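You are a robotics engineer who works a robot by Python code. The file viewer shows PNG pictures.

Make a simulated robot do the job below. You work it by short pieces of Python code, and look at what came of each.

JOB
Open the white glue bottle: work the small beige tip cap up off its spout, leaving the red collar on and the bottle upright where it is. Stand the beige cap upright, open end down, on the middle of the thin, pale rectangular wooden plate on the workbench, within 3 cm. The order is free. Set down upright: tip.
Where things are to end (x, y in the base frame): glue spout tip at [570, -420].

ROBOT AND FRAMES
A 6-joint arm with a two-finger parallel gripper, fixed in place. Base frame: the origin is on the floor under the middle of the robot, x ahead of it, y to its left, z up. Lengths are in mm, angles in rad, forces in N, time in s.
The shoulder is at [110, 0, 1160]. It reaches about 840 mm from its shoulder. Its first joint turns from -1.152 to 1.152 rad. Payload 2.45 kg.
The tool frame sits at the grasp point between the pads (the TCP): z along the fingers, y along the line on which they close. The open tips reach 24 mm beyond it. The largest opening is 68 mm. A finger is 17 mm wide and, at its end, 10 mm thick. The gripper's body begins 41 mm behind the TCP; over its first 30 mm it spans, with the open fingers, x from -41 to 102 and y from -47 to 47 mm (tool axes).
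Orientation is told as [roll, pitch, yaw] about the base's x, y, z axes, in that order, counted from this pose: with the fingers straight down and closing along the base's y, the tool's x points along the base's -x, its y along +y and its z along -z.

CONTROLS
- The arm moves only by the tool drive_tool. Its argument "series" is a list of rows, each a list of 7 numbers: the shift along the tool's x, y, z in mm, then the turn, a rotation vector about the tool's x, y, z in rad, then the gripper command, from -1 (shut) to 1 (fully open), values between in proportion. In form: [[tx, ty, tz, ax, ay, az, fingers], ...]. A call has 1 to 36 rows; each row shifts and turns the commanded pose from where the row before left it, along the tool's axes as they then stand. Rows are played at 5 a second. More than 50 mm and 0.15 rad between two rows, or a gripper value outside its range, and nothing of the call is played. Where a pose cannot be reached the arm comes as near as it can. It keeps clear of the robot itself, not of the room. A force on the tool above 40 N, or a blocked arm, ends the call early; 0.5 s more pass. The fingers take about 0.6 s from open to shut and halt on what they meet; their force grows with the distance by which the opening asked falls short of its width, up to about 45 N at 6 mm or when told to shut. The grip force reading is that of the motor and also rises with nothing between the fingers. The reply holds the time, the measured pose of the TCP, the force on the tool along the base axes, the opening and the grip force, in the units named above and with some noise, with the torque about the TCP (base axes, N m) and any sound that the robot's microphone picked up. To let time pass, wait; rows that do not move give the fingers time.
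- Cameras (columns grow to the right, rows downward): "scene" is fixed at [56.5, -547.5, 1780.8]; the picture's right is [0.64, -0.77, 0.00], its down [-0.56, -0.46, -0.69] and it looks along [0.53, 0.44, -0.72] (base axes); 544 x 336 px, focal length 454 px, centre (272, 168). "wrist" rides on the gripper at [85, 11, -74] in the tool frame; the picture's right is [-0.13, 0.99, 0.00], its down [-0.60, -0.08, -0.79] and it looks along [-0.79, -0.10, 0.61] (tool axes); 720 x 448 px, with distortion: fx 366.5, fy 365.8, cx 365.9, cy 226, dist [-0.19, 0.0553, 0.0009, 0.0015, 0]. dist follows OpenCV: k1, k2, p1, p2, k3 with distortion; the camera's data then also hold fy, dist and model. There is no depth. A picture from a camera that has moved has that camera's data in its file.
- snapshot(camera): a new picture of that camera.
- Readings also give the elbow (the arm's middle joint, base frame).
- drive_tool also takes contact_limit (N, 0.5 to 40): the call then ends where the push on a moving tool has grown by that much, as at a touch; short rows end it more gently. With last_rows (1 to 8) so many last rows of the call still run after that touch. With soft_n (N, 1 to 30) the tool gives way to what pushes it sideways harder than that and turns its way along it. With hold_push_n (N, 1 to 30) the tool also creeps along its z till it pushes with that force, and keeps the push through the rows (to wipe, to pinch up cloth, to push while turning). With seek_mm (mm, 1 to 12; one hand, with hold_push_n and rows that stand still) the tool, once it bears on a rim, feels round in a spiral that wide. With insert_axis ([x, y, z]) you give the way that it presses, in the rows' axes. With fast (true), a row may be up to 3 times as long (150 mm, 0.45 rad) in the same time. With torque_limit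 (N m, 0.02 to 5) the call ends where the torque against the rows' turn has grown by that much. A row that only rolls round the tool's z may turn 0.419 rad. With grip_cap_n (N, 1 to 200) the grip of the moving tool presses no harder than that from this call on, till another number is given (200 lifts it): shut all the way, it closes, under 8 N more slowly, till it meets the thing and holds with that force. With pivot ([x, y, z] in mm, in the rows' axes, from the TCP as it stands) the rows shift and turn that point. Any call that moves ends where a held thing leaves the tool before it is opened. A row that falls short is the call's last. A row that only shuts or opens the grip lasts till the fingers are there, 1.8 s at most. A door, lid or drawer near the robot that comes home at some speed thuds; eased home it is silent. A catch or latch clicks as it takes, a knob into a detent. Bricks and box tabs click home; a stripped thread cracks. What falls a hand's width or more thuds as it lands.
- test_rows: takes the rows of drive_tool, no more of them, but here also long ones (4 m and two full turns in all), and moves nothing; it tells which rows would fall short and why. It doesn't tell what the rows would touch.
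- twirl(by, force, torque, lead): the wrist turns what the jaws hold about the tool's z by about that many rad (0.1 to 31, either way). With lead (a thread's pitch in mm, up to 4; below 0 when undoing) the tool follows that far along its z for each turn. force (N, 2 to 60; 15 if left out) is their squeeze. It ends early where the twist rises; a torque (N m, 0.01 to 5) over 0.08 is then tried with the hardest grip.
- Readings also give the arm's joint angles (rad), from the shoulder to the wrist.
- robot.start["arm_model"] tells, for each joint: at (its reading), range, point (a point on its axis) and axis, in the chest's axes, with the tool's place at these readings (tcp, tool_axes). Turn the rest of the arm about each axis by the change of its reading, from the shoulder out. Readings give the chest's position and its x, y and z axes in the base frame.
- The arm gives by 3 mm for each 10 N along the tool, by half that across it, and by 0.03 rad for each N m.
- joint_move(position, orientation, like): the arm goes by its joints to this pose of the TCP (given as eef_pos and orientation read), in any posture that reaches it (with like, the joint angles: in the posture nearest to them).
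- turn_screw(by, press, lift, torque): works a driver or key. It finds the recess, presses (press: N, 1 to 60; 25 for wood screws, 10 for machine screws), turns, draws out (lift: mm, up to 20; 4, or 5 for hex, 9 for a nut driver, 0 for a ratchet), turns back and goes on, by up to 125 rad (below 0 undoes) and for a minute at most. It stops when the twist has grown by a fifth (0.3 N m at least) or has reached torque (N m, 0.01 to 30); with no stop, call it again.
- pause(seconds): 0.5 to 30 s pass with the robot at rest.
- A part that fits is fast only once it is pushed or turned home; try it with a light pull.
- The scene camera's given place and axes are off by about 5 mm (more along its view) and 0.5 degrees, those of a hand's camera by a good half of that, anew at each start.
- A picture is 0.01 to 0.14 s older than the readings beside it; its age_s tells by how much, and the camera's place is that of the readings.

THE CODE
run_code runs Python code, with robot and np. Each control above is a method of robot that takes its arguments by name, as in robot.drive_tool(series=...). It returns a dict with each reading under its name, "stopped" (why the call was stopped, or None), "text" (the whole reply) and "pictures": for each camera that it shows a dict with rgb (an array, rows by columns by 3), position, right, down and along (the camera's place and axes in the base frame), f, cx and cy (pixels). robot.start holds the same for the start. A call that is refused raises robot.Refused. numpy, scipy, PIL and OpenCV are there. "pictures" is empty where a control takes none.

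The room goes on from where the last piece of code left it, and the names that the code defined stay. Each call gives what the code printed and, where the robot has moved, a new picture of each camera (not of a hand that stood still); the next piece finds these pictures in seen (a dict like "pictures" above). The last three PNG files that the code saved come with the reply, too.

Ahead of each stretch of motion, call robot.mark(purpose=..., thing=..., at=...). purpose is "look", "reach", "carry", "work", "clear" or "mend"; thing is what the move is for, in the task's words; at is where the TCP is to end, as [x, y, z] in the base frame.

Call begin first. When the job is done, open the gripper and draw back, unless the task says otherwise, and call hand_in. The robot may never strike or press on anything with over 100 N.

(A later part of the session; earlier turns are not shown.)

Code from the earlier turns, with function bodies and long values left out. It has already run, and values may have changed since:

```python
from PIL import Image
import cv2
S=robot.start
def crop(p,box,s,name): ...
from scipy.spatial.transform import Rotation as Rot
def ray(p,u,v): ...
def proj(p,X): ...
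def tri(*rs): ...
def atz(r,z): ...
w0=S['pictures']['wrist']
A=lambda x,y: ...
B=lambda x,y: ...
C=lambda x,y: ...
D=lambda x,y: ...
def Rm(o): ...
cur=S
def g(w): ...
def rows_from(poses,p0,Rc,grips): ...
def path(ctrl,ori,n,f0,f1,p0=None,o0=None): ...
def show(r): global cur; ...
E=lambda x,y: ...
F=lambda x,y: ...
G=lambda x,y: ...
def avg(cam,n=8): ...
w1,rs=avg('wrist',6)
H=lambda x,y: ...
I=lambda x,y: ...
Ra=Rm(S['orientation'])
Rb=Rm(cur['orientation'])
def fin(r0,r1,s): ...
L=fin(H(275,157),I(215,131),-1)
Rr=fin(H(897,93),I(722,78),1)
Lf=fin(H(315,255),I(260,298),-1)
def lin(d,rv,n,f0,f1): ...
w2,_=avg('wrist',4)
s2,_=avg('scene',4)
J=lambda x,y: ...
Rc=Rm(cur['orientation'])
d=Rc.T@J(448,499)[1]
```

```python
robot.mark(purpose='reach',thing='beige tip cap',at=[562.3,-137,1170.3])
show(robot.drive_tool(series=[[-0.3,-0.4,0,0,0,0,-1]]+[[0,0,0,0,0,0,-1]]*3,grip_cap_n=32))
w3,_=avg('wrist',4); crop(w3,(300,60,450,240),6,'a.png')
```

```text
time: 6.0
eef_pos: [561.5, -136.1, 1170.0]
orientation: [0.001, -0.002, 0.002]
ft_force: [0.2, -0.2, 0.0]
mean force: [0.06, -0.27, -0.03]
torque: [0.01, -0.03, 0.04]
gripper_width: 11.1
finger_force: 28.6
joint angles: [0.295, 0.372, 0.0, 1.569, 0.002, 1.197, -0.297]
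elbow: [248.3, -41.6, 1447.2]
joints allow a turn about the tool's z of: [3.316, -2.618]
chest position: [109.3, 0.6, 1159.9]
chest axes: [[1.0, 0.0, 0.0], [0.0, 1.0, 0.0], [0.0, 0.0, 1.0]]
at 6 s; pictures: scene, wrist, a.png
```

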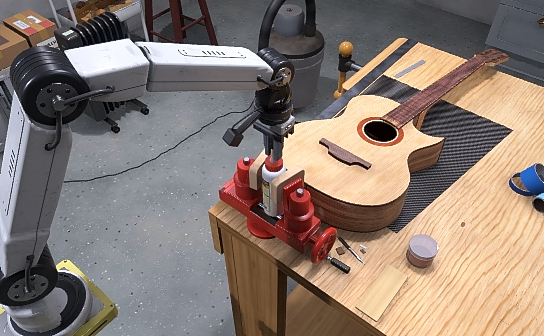

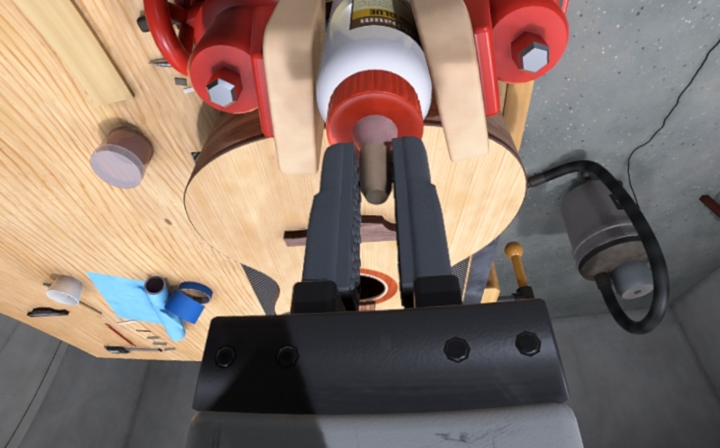

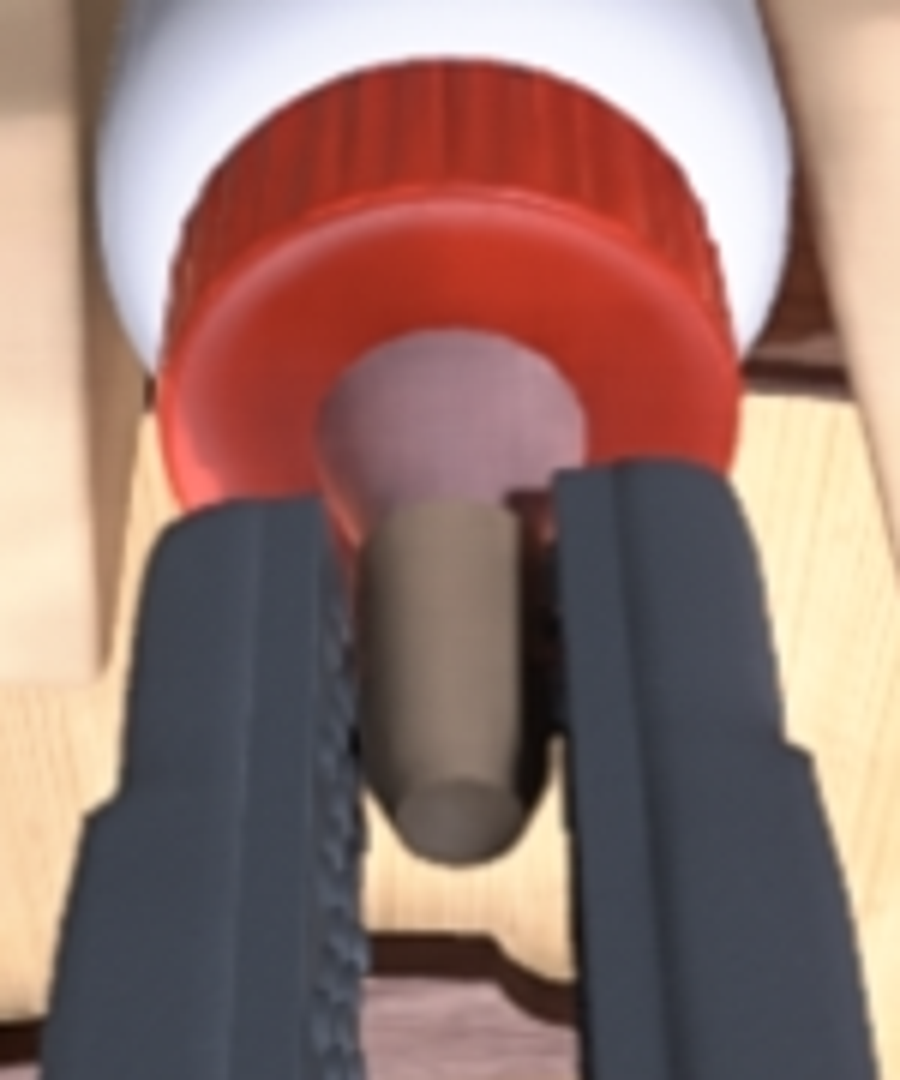

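```python
robot.mark(purpose='work',thing='beige tip cap',at=[562,-136.5,1175])
show(robot.drive_tool(series=[[0,0,-0.8,0,0,0.06,-1]]*6))
w4,_=avg('wrist',4); crop(w4,(300,60,450,240),6,'a.png')
s4,_=avg('scene',4); crop(s4,(235,125,315,225),9,'c.png')
```

```text
time: 7.6
eef_pos: [563.6, -137.0, 1173.8]
orientation: [0.005, 0.001, -0.36]
ft_force: [0.2, 1.3, -1.7]
torque: [0.08, 0.0, 0.0]
gripper_width: 11.1
finger_force: 28.7
joint angles: [0.297, 0.372, 0.0, 1.559, 0.005, 1.211, 0.063]
elbow: [248.3, -41.6, 1447.2]
joints allow a turn about the tool's z of: [2.793, -2.967]
chest position: [109.3, 0.6, 1159.9]
chest axes: [[1.0, 0.0, 0.0], [0.0, 1.0, 0.0], [0.0, 0.0, 1.0]]
at 8 s; pictures: scene, wrist, a.png, c.png
```

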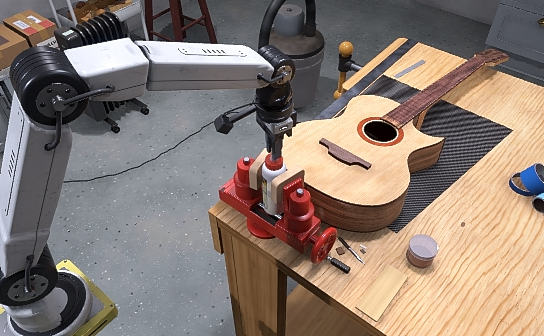

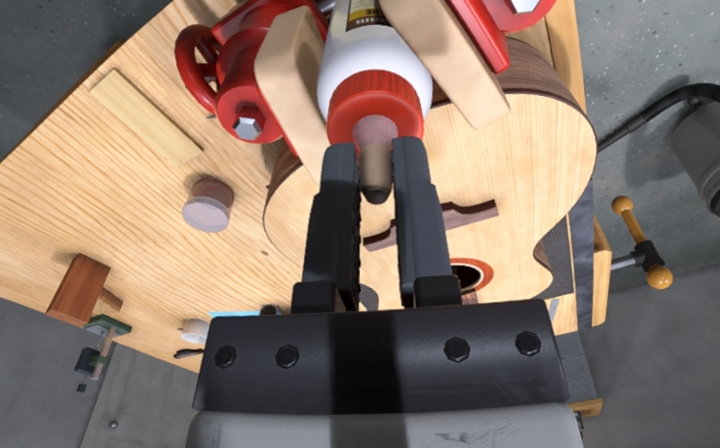

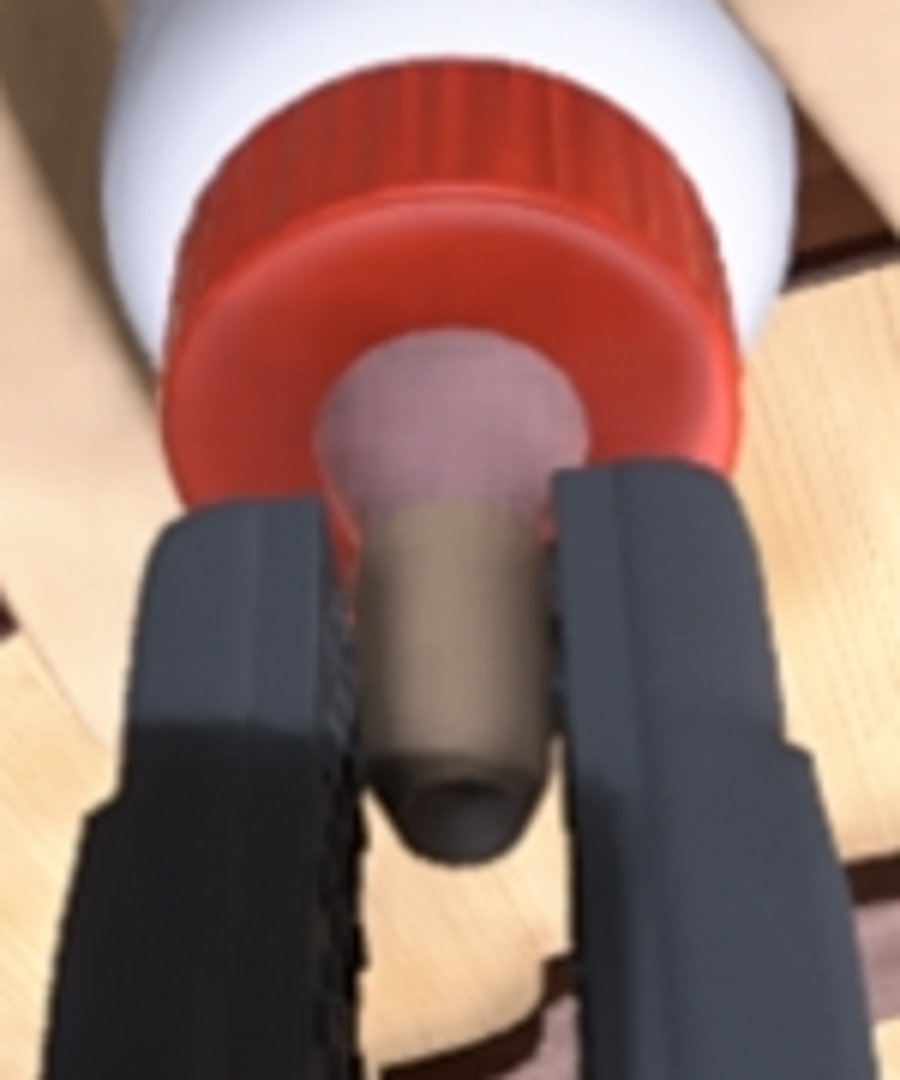

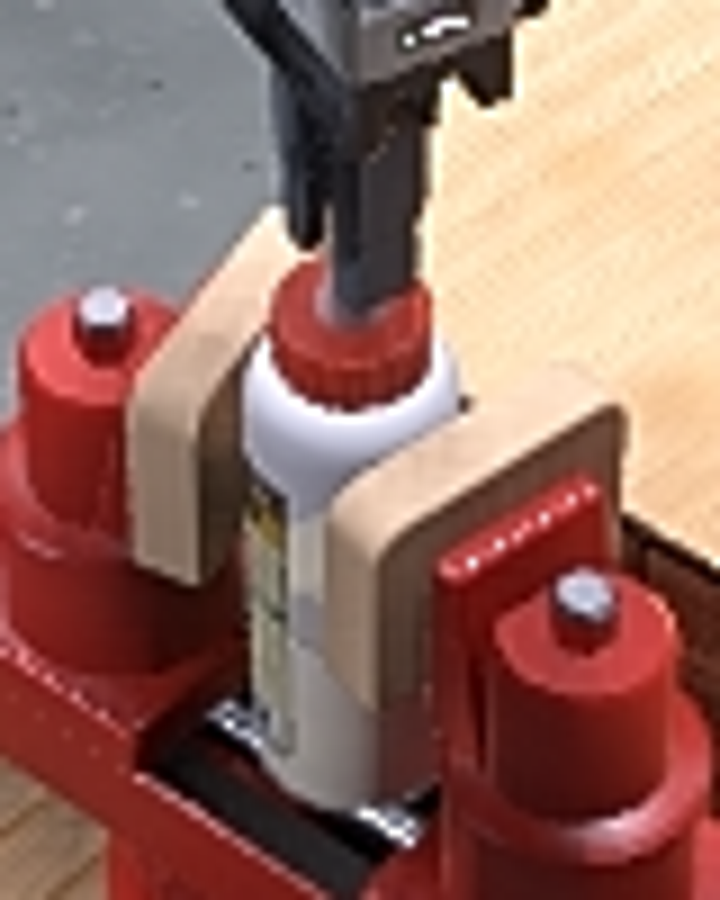

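```python
show(robot.pause(seconds=0.6))
w4,_=avg('wrist',6); s4,_=avg('scene',8)
def side(ps,box,s,name,vert=False):
    ims=[np.array(Image.fromarray(p['rgb']).crop(box).resize(((box[2]-box[0])*s,(box[3]-box[1])*s),Image.BICUBIC)) for p in ps]
    Image.fromarray(np.vstack(ims) if vert else np.hstack(ims)).save(name)
side([w3,w4],(290,0,470,90),6,'a.png',True)
side([s2,s4],(245,140,305,225),10,'b.png')
crop(w2,(240,0,520,190),4,'c.png')
```

```text
time: 8.2
eef_pos: [563.7, -136.8, 1173.9]
orientation: [0.003, 0.001, -0.358]
ft_force: [-0.3, 0.0, -2.1]
mean force: [0.22, 0.54, -1.54]
torque: [0.05, 0.01, -0.01]
gripper_width: 11.1
finger_force: 29.1
joint angles: [0.295, 0.372, 0.0, 1.559, 0.003, 1.211, 0.063]
elbow: [248.3, -41.6, 1447.2]
chest position: [109.3, 0.6, 1159.9]
chest axes: [[1.0, 0.0, 0.0], [0.0, 1.0, 0.0], [0.0, 0.0, 1.0]]
at 8 s; pictures: scene, wrist, a.png, b.png, c.png
```

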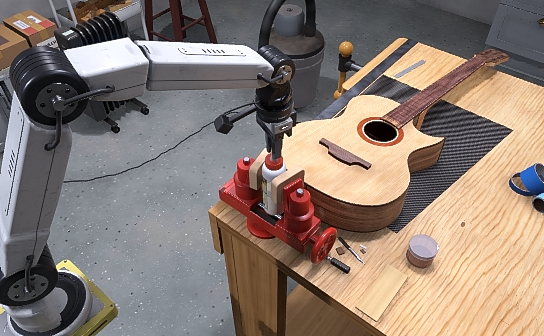

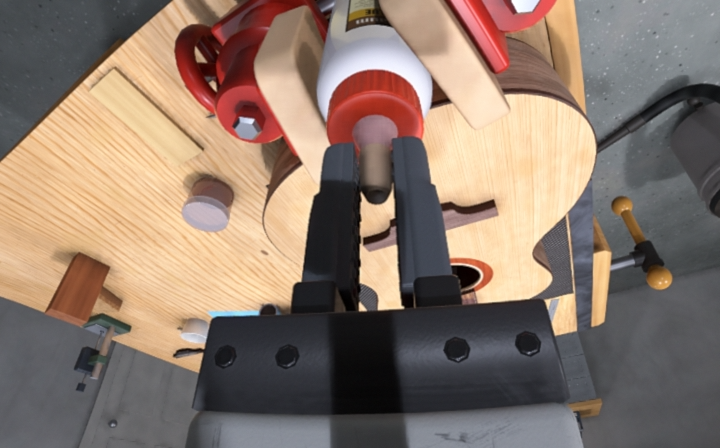

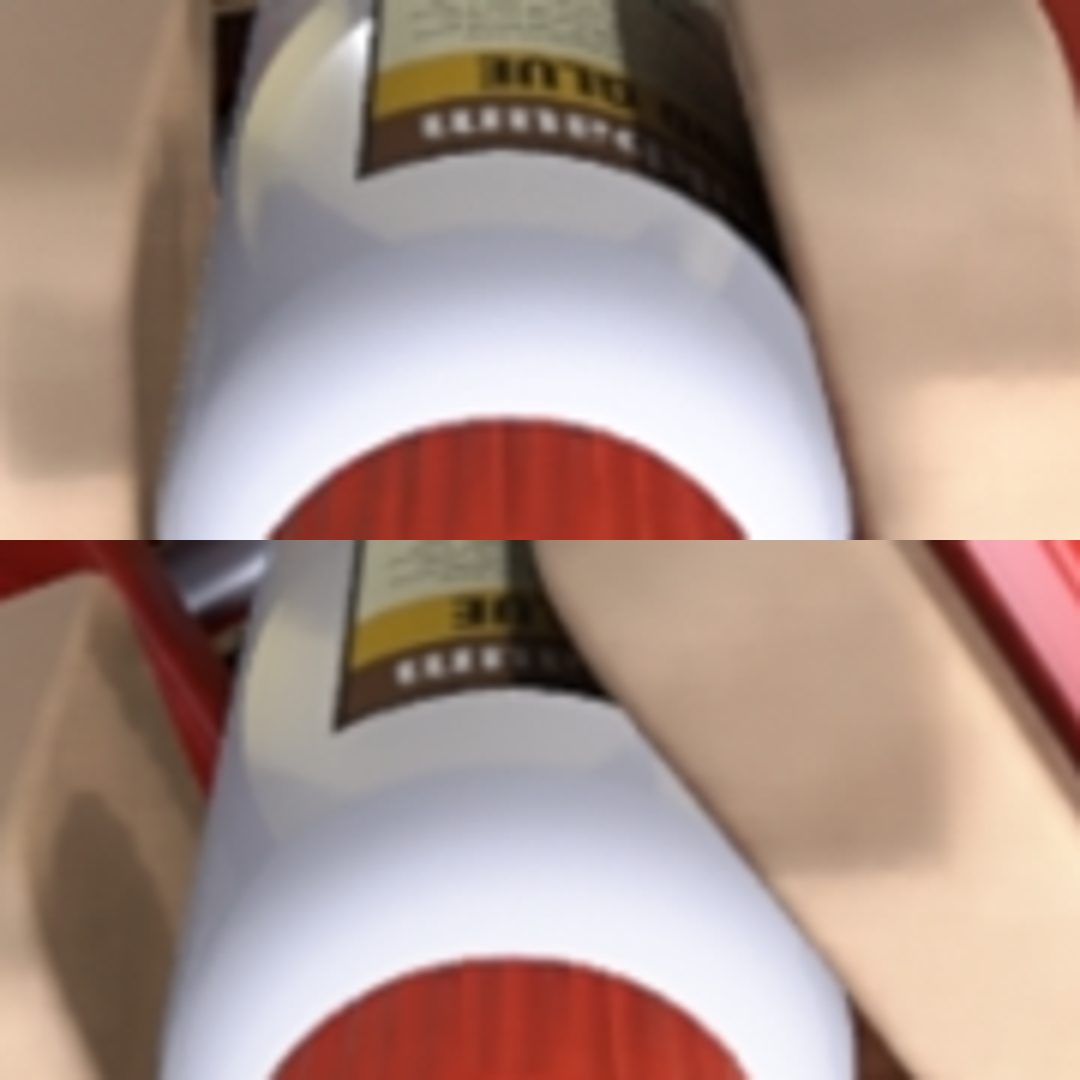

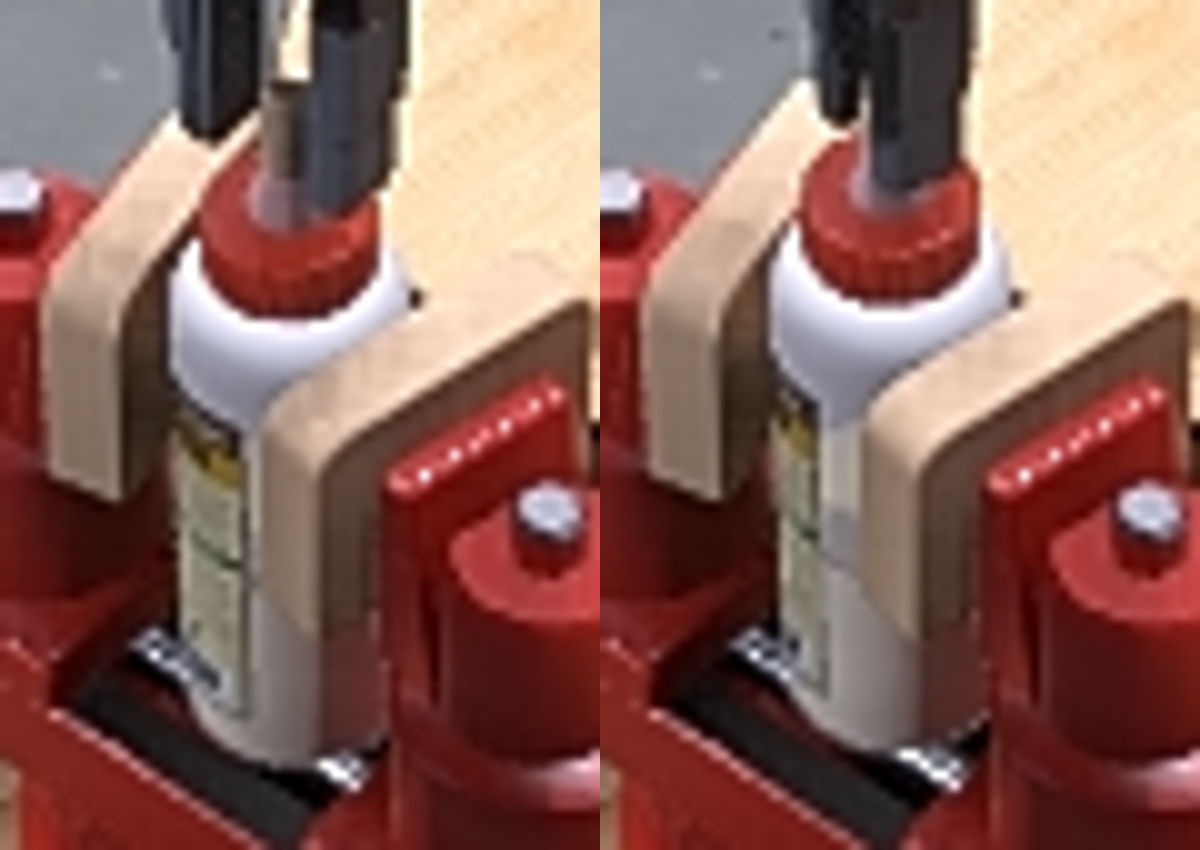

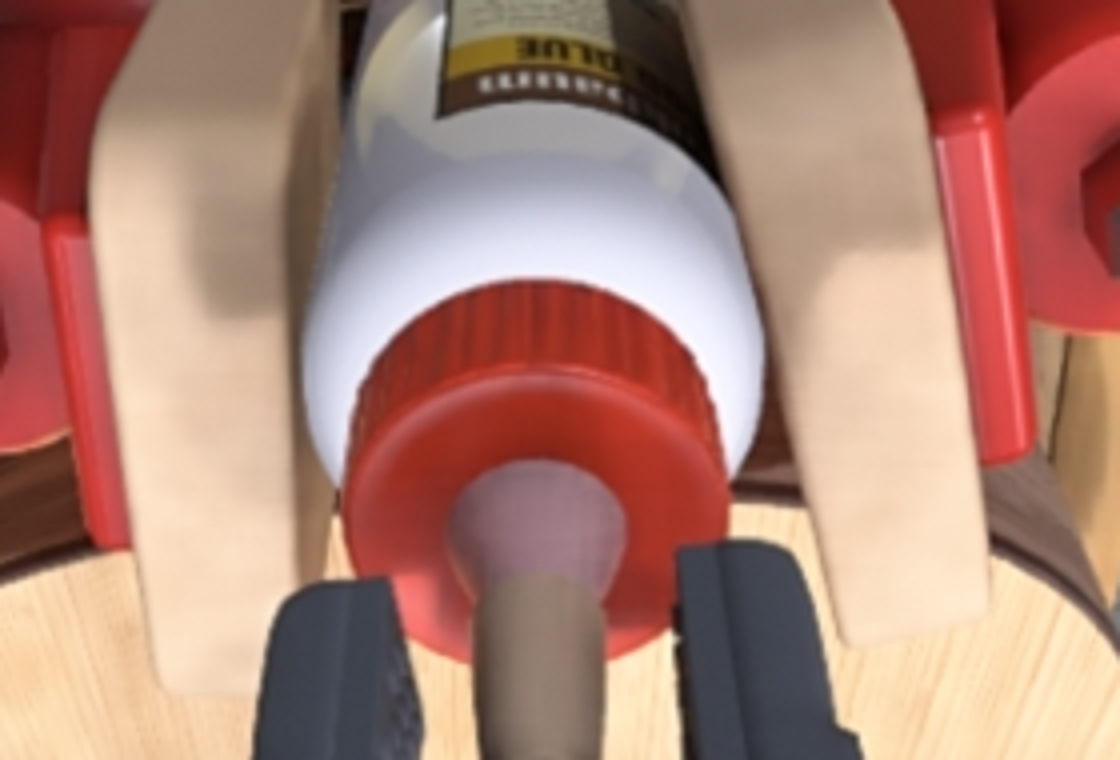

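```python
def ortho(p,z,box=(490,640,-210,-60),s=5):
    xs=np.arange(box[0],box[1],1/s); ys=np.arange(box[2],box[3],1/s)
    X,Y=np.meshgrid(xs,ys,indexing='ij'); P=np.stack([X,Y,np.full_like(X,z)],-1)-p['position']
    c=np.stack([P@p['right'],P@p['down'],P@p['along']],-1); x=c[...,0]/c[...,2]; y=c[...,1]/c[...,2]
    if 'dist' in p:
        k1,k2,p1,p2,_=p['dist']; r2=x*x+y*y; f=1+k1*r2+k2*r2*r2
        x,y=x*f+2*p1*x*y+p2*(r2+2*x*x),y*f+p1*(r2+2*y*y)+2*p2*x*y
    return cv2.remap(p['rgb'],(p['cx']+p['f']*x).astype('f4'),(p['cy']+p.get('fy',p['f'])*y).astype('f4'),cv2.INTER_CUBIC)
K=lambda x,y:ray(w2,240+x/4-.5,y/4-.5)
print('R jaw far inner',tri(K(845,648),E(812,506),B(655,718),ray(w4,477,127)))
print('R jaw far outer',tri(K(987,615),ray(w1,473,104),B(728,697),ray(w4,510,111)))
print('L jaw far outer',tri(K(160,690),E(65,560),A(660,283)))
print('red plate R far',tri(K(1030,452),B(722,613)))
print('L jaw near bottom inner',tri(B(380,353),ray(w4,306,5)), 'label corner',tri(K(437,120),B(392,463)))
Image.fromarray(np.hstack([ortho(w,1110,s=4) for w in (w1,w2)])).save('a.png')
Image.fromarray(np.hstack([ortho(w,1110,s=4) for w in (w0,w4)])).save('b.png')
```

```text
R jaw far inner (array([ 600.9, -100.2, 1112.9]), [0.5, 0.6, 0.6, 0.8])
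R jaw far outer (array([ 599.4,  -83. , 1111. ]), [0.2, 0.4, 0.6, 0.3])
L jaw far outer (array([ 599.7, -187.1, 1105.3]), [3.7, 3.0, 6.7])
red plate R far (array([ 580.9,  -78.5, 1104.6]), [0.3, 0.3])
L jaw near bottom inner (array([ 532.1, -154.7, 1056.9]), [0.4, 0.4]) label corner (array([ 540.5, -141.4, 1090.7]), [0.1, 0.1])
at 8 s; pictures: a.png, b.png
```

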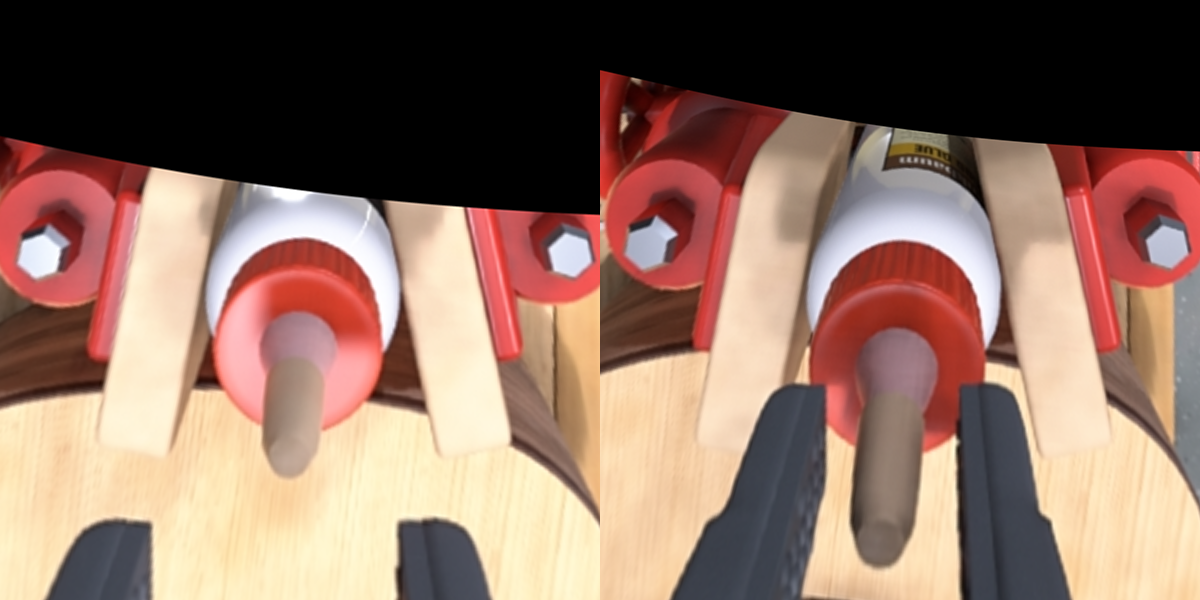

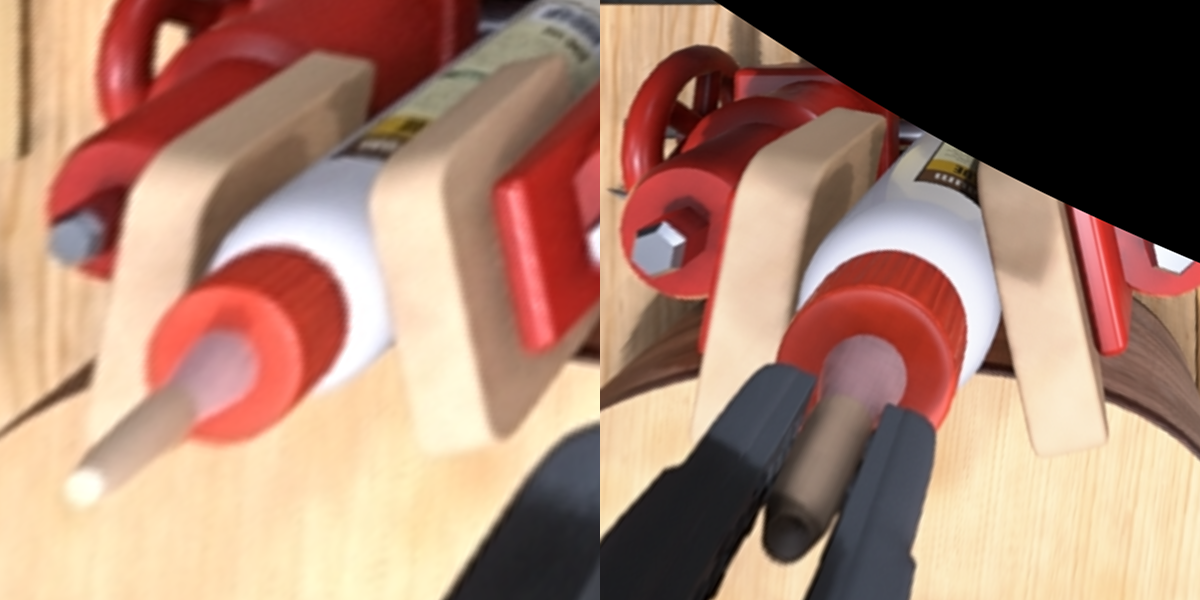

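```python
def rel(steps,f=-1):
    """steps: base-frame shifts and base-frame rotation vectors -> tool rows"""
    R=Rm(cur['orientation']); rows=[]
    for s in steps:
        s=np.array(list(s)+[0]*(6-len(s)),float)
        rows.append([*map(float,R.T@s[:3]),*map(float,R.T@s[3:]),float(f)]); R=Rot.from_rotvec(s[3:]).as_matrix()@R
    return rows
robot.mark(purpose='work',thing='white glue bottle, braced in the vise jaws by its beige tip cap',at=[555,-136.4,1172])
st=[[-0.9,0.1,-0.4,0,0,0.054]]*5+[[-0.7,0,0]]*6+[[0,0,0]]*3
show(robot.drive_tool(series=rel(st),contact_limit=3.5,grip_cap_n=45))
w5,_=avg('wrist',4); s5,_=avg('scene',6)
side([w3,w5],(290,0,470,220),4,'a.png')
side([s2,s5],(245,140,305,225),10,'b.png')
```

```text
time: 10.3
eef_pos: [557.5, -136.5, 1172.5]
orientation: [0.003, -0.002, -0.089]
ft_force: [0.5, -0.1, -0.5]
torque: [0.01, -0.06, -0.01]
gripper_width: 11.1
finger_force: 28.2
joint angles: [0.298, 0.358, 0.0, 1.583, 0.003, 1.199, -0.208]
elbow: [239.0, -38.8, 1445.3]
joints allow a turn about the tool's z of: [3.142, -2.793]
chest position: [109.3, 0.6, 1159.9]
chest axes: [[1.0, 0.0, 0.0], [0.0, 1.0, 0.0], [0.0, 0.0, 1.0]]
stopped in row 8: the force on the tool changed by as much as was asked; the commanded pose now lies on the row's line, as far along as the tool got
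at 10 s; pictures: scene, wrist, a.png, b.png
```

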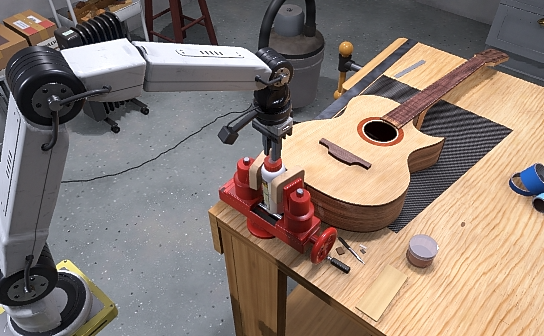

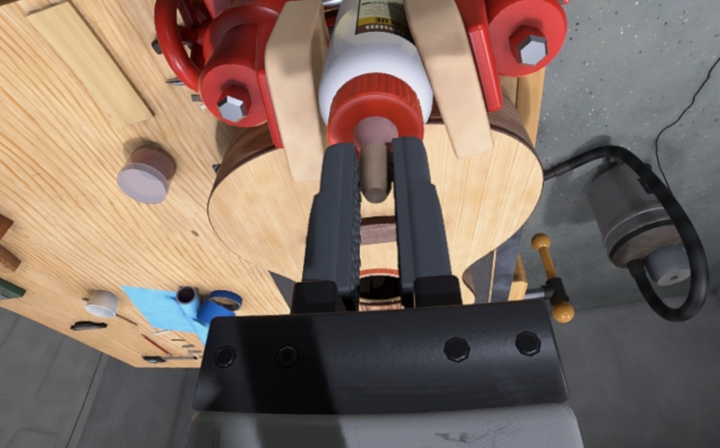

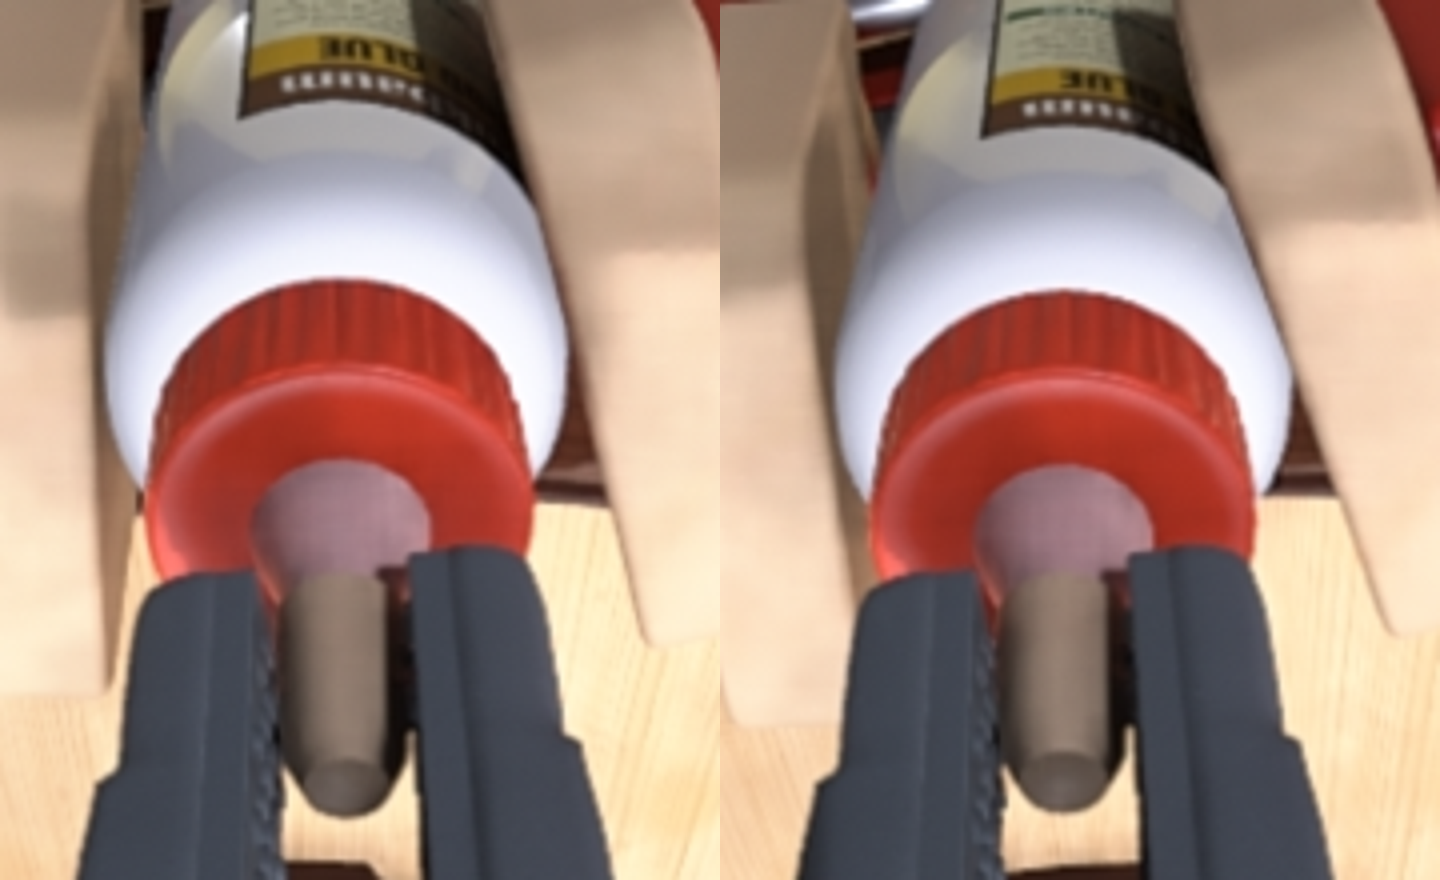

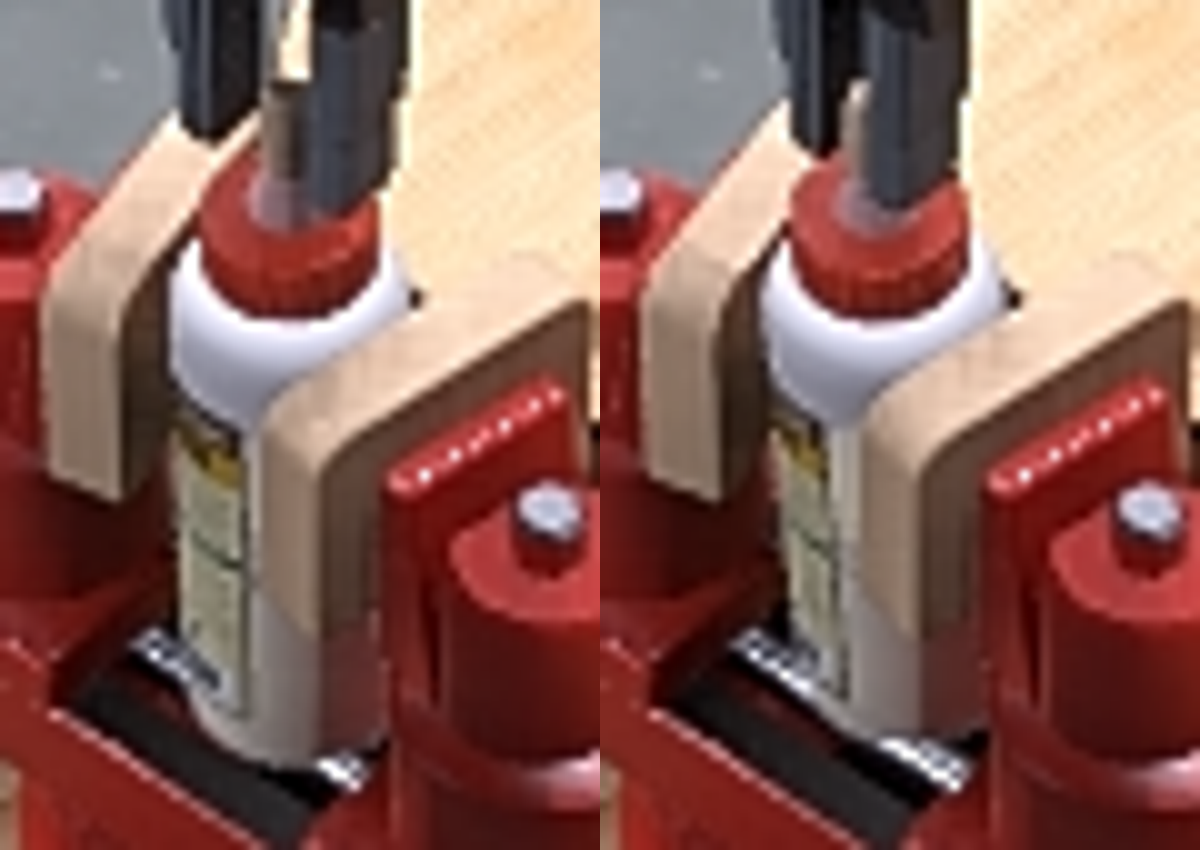

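```python
from scipy.optimize import least_squares
from scipy.ndimage import map_coordinates, gaussian_filter
# camera model in finger frame (origin: middle of pad tips, tool axes)
camT=dict(w3); camT.update(position=np.array([85.1,7.95,-95.]),right=np.array([-.1312,.9913,-.001]),down=np.array([-.6032,-.0805,-.7935]),along=np.array([-.7868,-.1036,.6085]))
def circ(r,z,a0=-np.pi,a1=np.pi,n=60):
    a=np.linspace(a0,a1,n); return np.stack([r*np.cos(a),r*np.sin(a),np.full(n,z)],1)
def overlay(w,par,name=None,s=4,box=(290,0,470,220)):
    im=np.array(Image.fromarray(w['rgb']).crop(box).resize(((box[2]-box[0])*s,(box[3]-box[1])*s),Image.BICUBIC))
    R=Rot.from_rotvec([par[3],par[4],0]).as_matrix()
    for P in (circ(3.3,-19.8),circ(5.8,0,-1.5,1.5,15),circ(8.4,11.9,-2,2,30),circ(18,25.3,-1,1,30),circ(23.6,55.8,-.3,1,30)):
        for X in P@R.T+par[:3]:
            u=(proj(camT,X)+.5-box[:2])*s; cv2.circle(im,tuple(int(round(v)) for v in u),1,(0,255,0),-1)
    return im
p3=np.array([-0.5,-0.1,2.8,0,0])
for ty in (0,-.06,-.07,-.08):
    R=Rot.from_rotvec([0,ty,0]).as_matrix()
    print(ty,[((proj(camT,R@X+p3[:3]+[ty*3,0,0])+.5-[290,0])*4).round() for X in (np.array([23.6,0,55.8]),np.array([18,0,25.3]),np.array([0,0,-19.8]))])
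Image.fromarray(np.hstack([overlay(w3,p3),overlay(w5,np.array([-0.7,0,2.8,-0.01,-0.065]))])).save('a.png')
print('near rail end',tri(A(90,415),B(1065,85)))
for z in (975,985,995): print(z,atz(B(1060,58),z),atz(B(1070,112),z),atz(B(1073,170),z),atz(B(1110,240),z),atz(B(1118,283),z),'bottle bottom near',atz(B(605,203),z))
print('V near L',tri(ray(w5,287,1),B(305,353)))
```

```text
0 [array([306., 100.]), array([314., 290.]), array([346., 785.])]
-0.06 [array([311., 127.]), array([317., 301.]), array([344., 776.])]
-0.07 [array([311., 132.]), array([317., 303.]), array([344., 774.])]
-0.08 [array([312., 136.]), array([318., 305.]), array([344., 773.])]
near rail end (array([531.1,  -8.1, 973.7]), [6.2, 6.2])
975 [530.5  -9.  975. ] [544.1  -9.9 975. ] [558.9 -12.7 975. ] [578.9  -8.1 975. ] [591.1  -8.9 975. ] bottle bottom near [ 545.3 -131.4  975. ]
985 [526.5  -6.7 985. ] [539.8  -7.5 985. ] [554.2 -10.3 985. ] [573.8  -5.8 985. ] [585.7  -6.6 985. ] bottle bottom near [ 541.  -126.2  985. ]
995 [522.5  -4.4 995. ] [535.5  -5.2 995. ] [549.6  -7.9 995. ] [568.7  -3.5 995. ] [580.3  -4.3 995. ] bottle bottom near [ 536.7 -121.   995. ]
V near L (array([ 526.4, -168.3, 1061.7]), [0.2, 0.2])
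at 10 s; pictures: a.png
```

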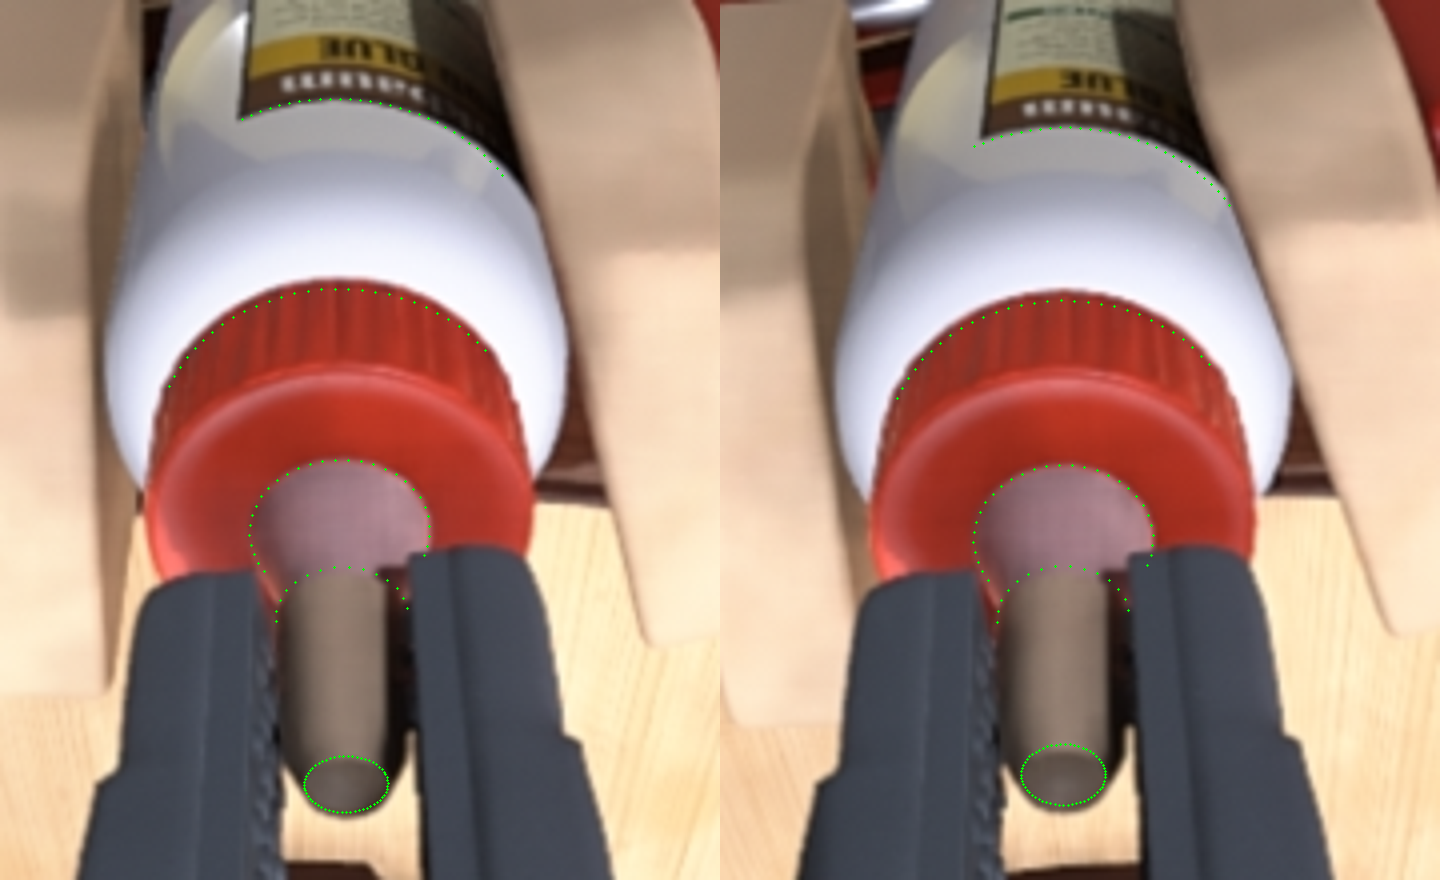

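```python
robot.mark(purpose='mend',thing='white glue bottle',at=[562.4,-136.4,1170.3])
show(robot.drive_tool(series=rel([[4.9/4,0,-2.2/4,0,0.06/4,0]]*4)))
w6,_=avg('wrist',3); s6,_=avg('scene',6)
robot.mark(purpose='work',thing='beige tip cap',at=[562.4,-138.4,1170.3])
show(robot.drive_tool(series=rel([[0,-0.65,0,0.007,0,0]]*3+[[0,0,0]]*2)))
w7,_=avg('wrist',3); s7,_=avg('scene',6)
side([w6,w7],(290,0,470,220),4,'a.png')
side([s2,s6,s7],(245,140,305,225),8,'b.png')
```

```text
time: 11.5
eef_pos: [563.4, -135.0, 1168.6]
orientation: [-0.004, 0.064, -0.092]
ft_force: [0.7, -0.7, 0.1]
torque: [-0.06, -0.04, 0.03]
gripper_width: 11.1
finger_force: 28.8
joint angles: [0.286, 0.408, 0.0, 1.517, -0.019, 1.276, -0.187]
elbow: [256.0, -43.3, 1437.9]
joints allow a turn about the tool's z of: [3.142, -2.793]
chest position: [109.3, 0.6, 1159.9]
chest axes: [[1.0, 0.0, 0.0], [0.0, 1.0, 0.0], [0.0, 0.0, 1.0]]
time: 12.6
eef_pos: [563.5, -137.9, 1170.7]
orientation: [0.017, 0.063, -0.092]
ft_force: [-0.3, 1.8, -0.1]
mean force: [-0.5, 0.98, 0.23]
torque: [-0.04, 0.0, -0.04]
gripper_width: 11.1
finger_force: 28.3
joint angles: [0.297, 0.412, 0.0, 1.511, 0.003, 1.281, -0.206]
elbow: [258.3, -44.3, 1438.7]
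joints allow a turn about the tool's z of: [3.142, -2.793]
chest position: [109.3, 0.6, 1159.9]
chest axes: [[1.0, 0.0, 0.0], [0.0, 1.0, 0.0], [0.0, 0.0, 1.0]]
at 13 s; pictures: scene, wrist, a.png, b.png
```

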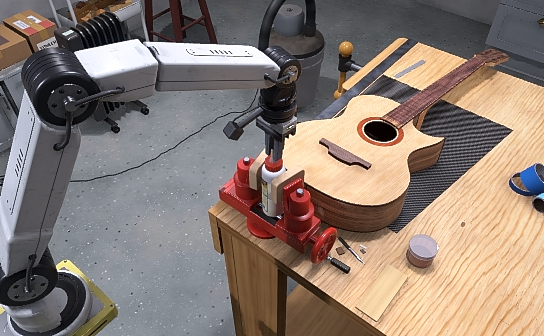

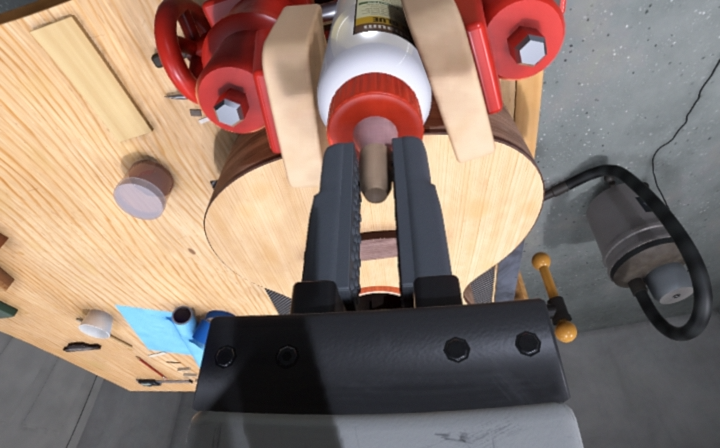

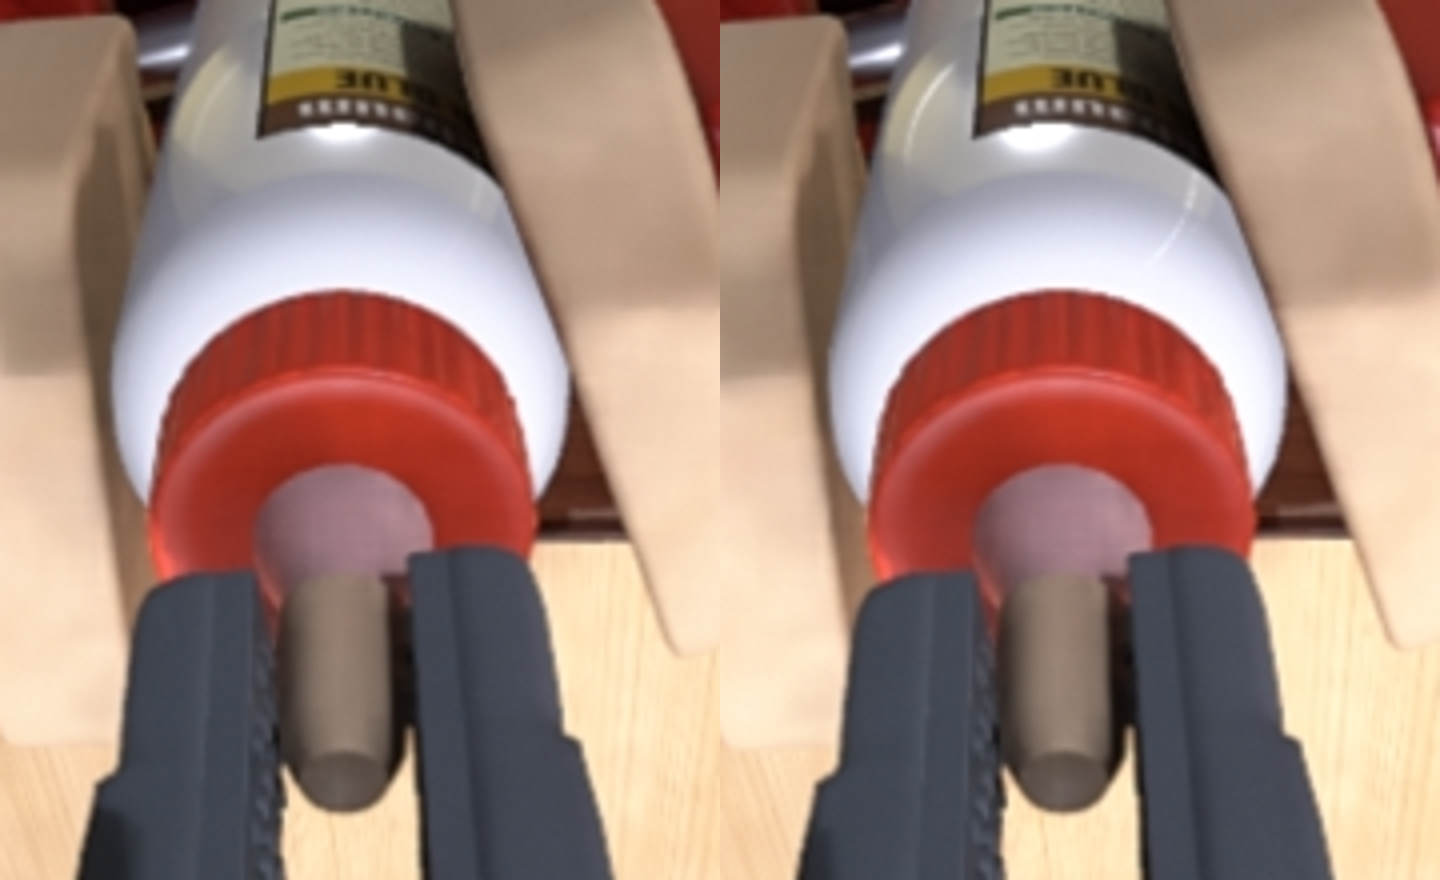

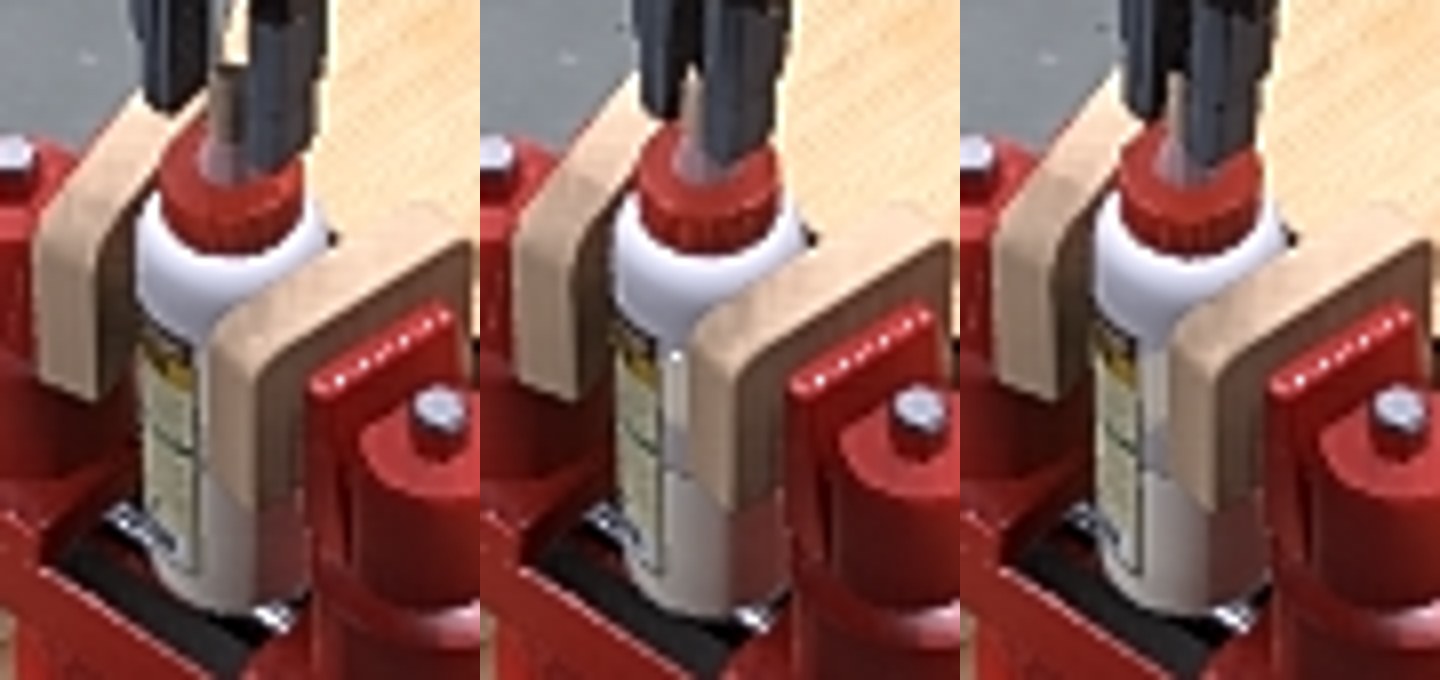

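```python
robot.mark(purpose='work',thing='beige tip cap',at=[562.4,-140.4,1170.3])
show(robot.drive_tool(series=rel([[-0.1,-0.7,0,0.006,0,0]]*3+[[0,0,0]]*2)))
w8,_=avg('wrist',3); s8,_=avg('scene',6)
side([w7,w8],(290,0,470,220),4,'a.png')
side([s2,s7,s8],(245,140,305,225),8,'b.png')
```

```text
time: 13.7
eef_pos: [562.9, -138.6, 1169.6]
orientation: [0.04, 0.067, -0.089]
ft_force: [0.6, 6.3, -0.1]
mean force: [1.15, 6.17, -0.03]
torque: [0.02, -0.01, -0.02]
gripper_width: 11.1
finger_force: 28.1
joint angles: [0.307, 0.419, 0.0, 1.503, 0.026, 1.295, -0.225]
elbow: [258.1, -47.2, 1435.9]
joints allow a turn about the tool's z of: [3.142, -2.793]
chest position: [109.3, 0.8, 1159.9]
chest axes: [[1.0, 0.0, 0.0], [0.0, 1.0, -0.0002], [0.0, 0.0002, 1.0]]
at 14 s; pictures: scene, wrist, a.png, b.png
```

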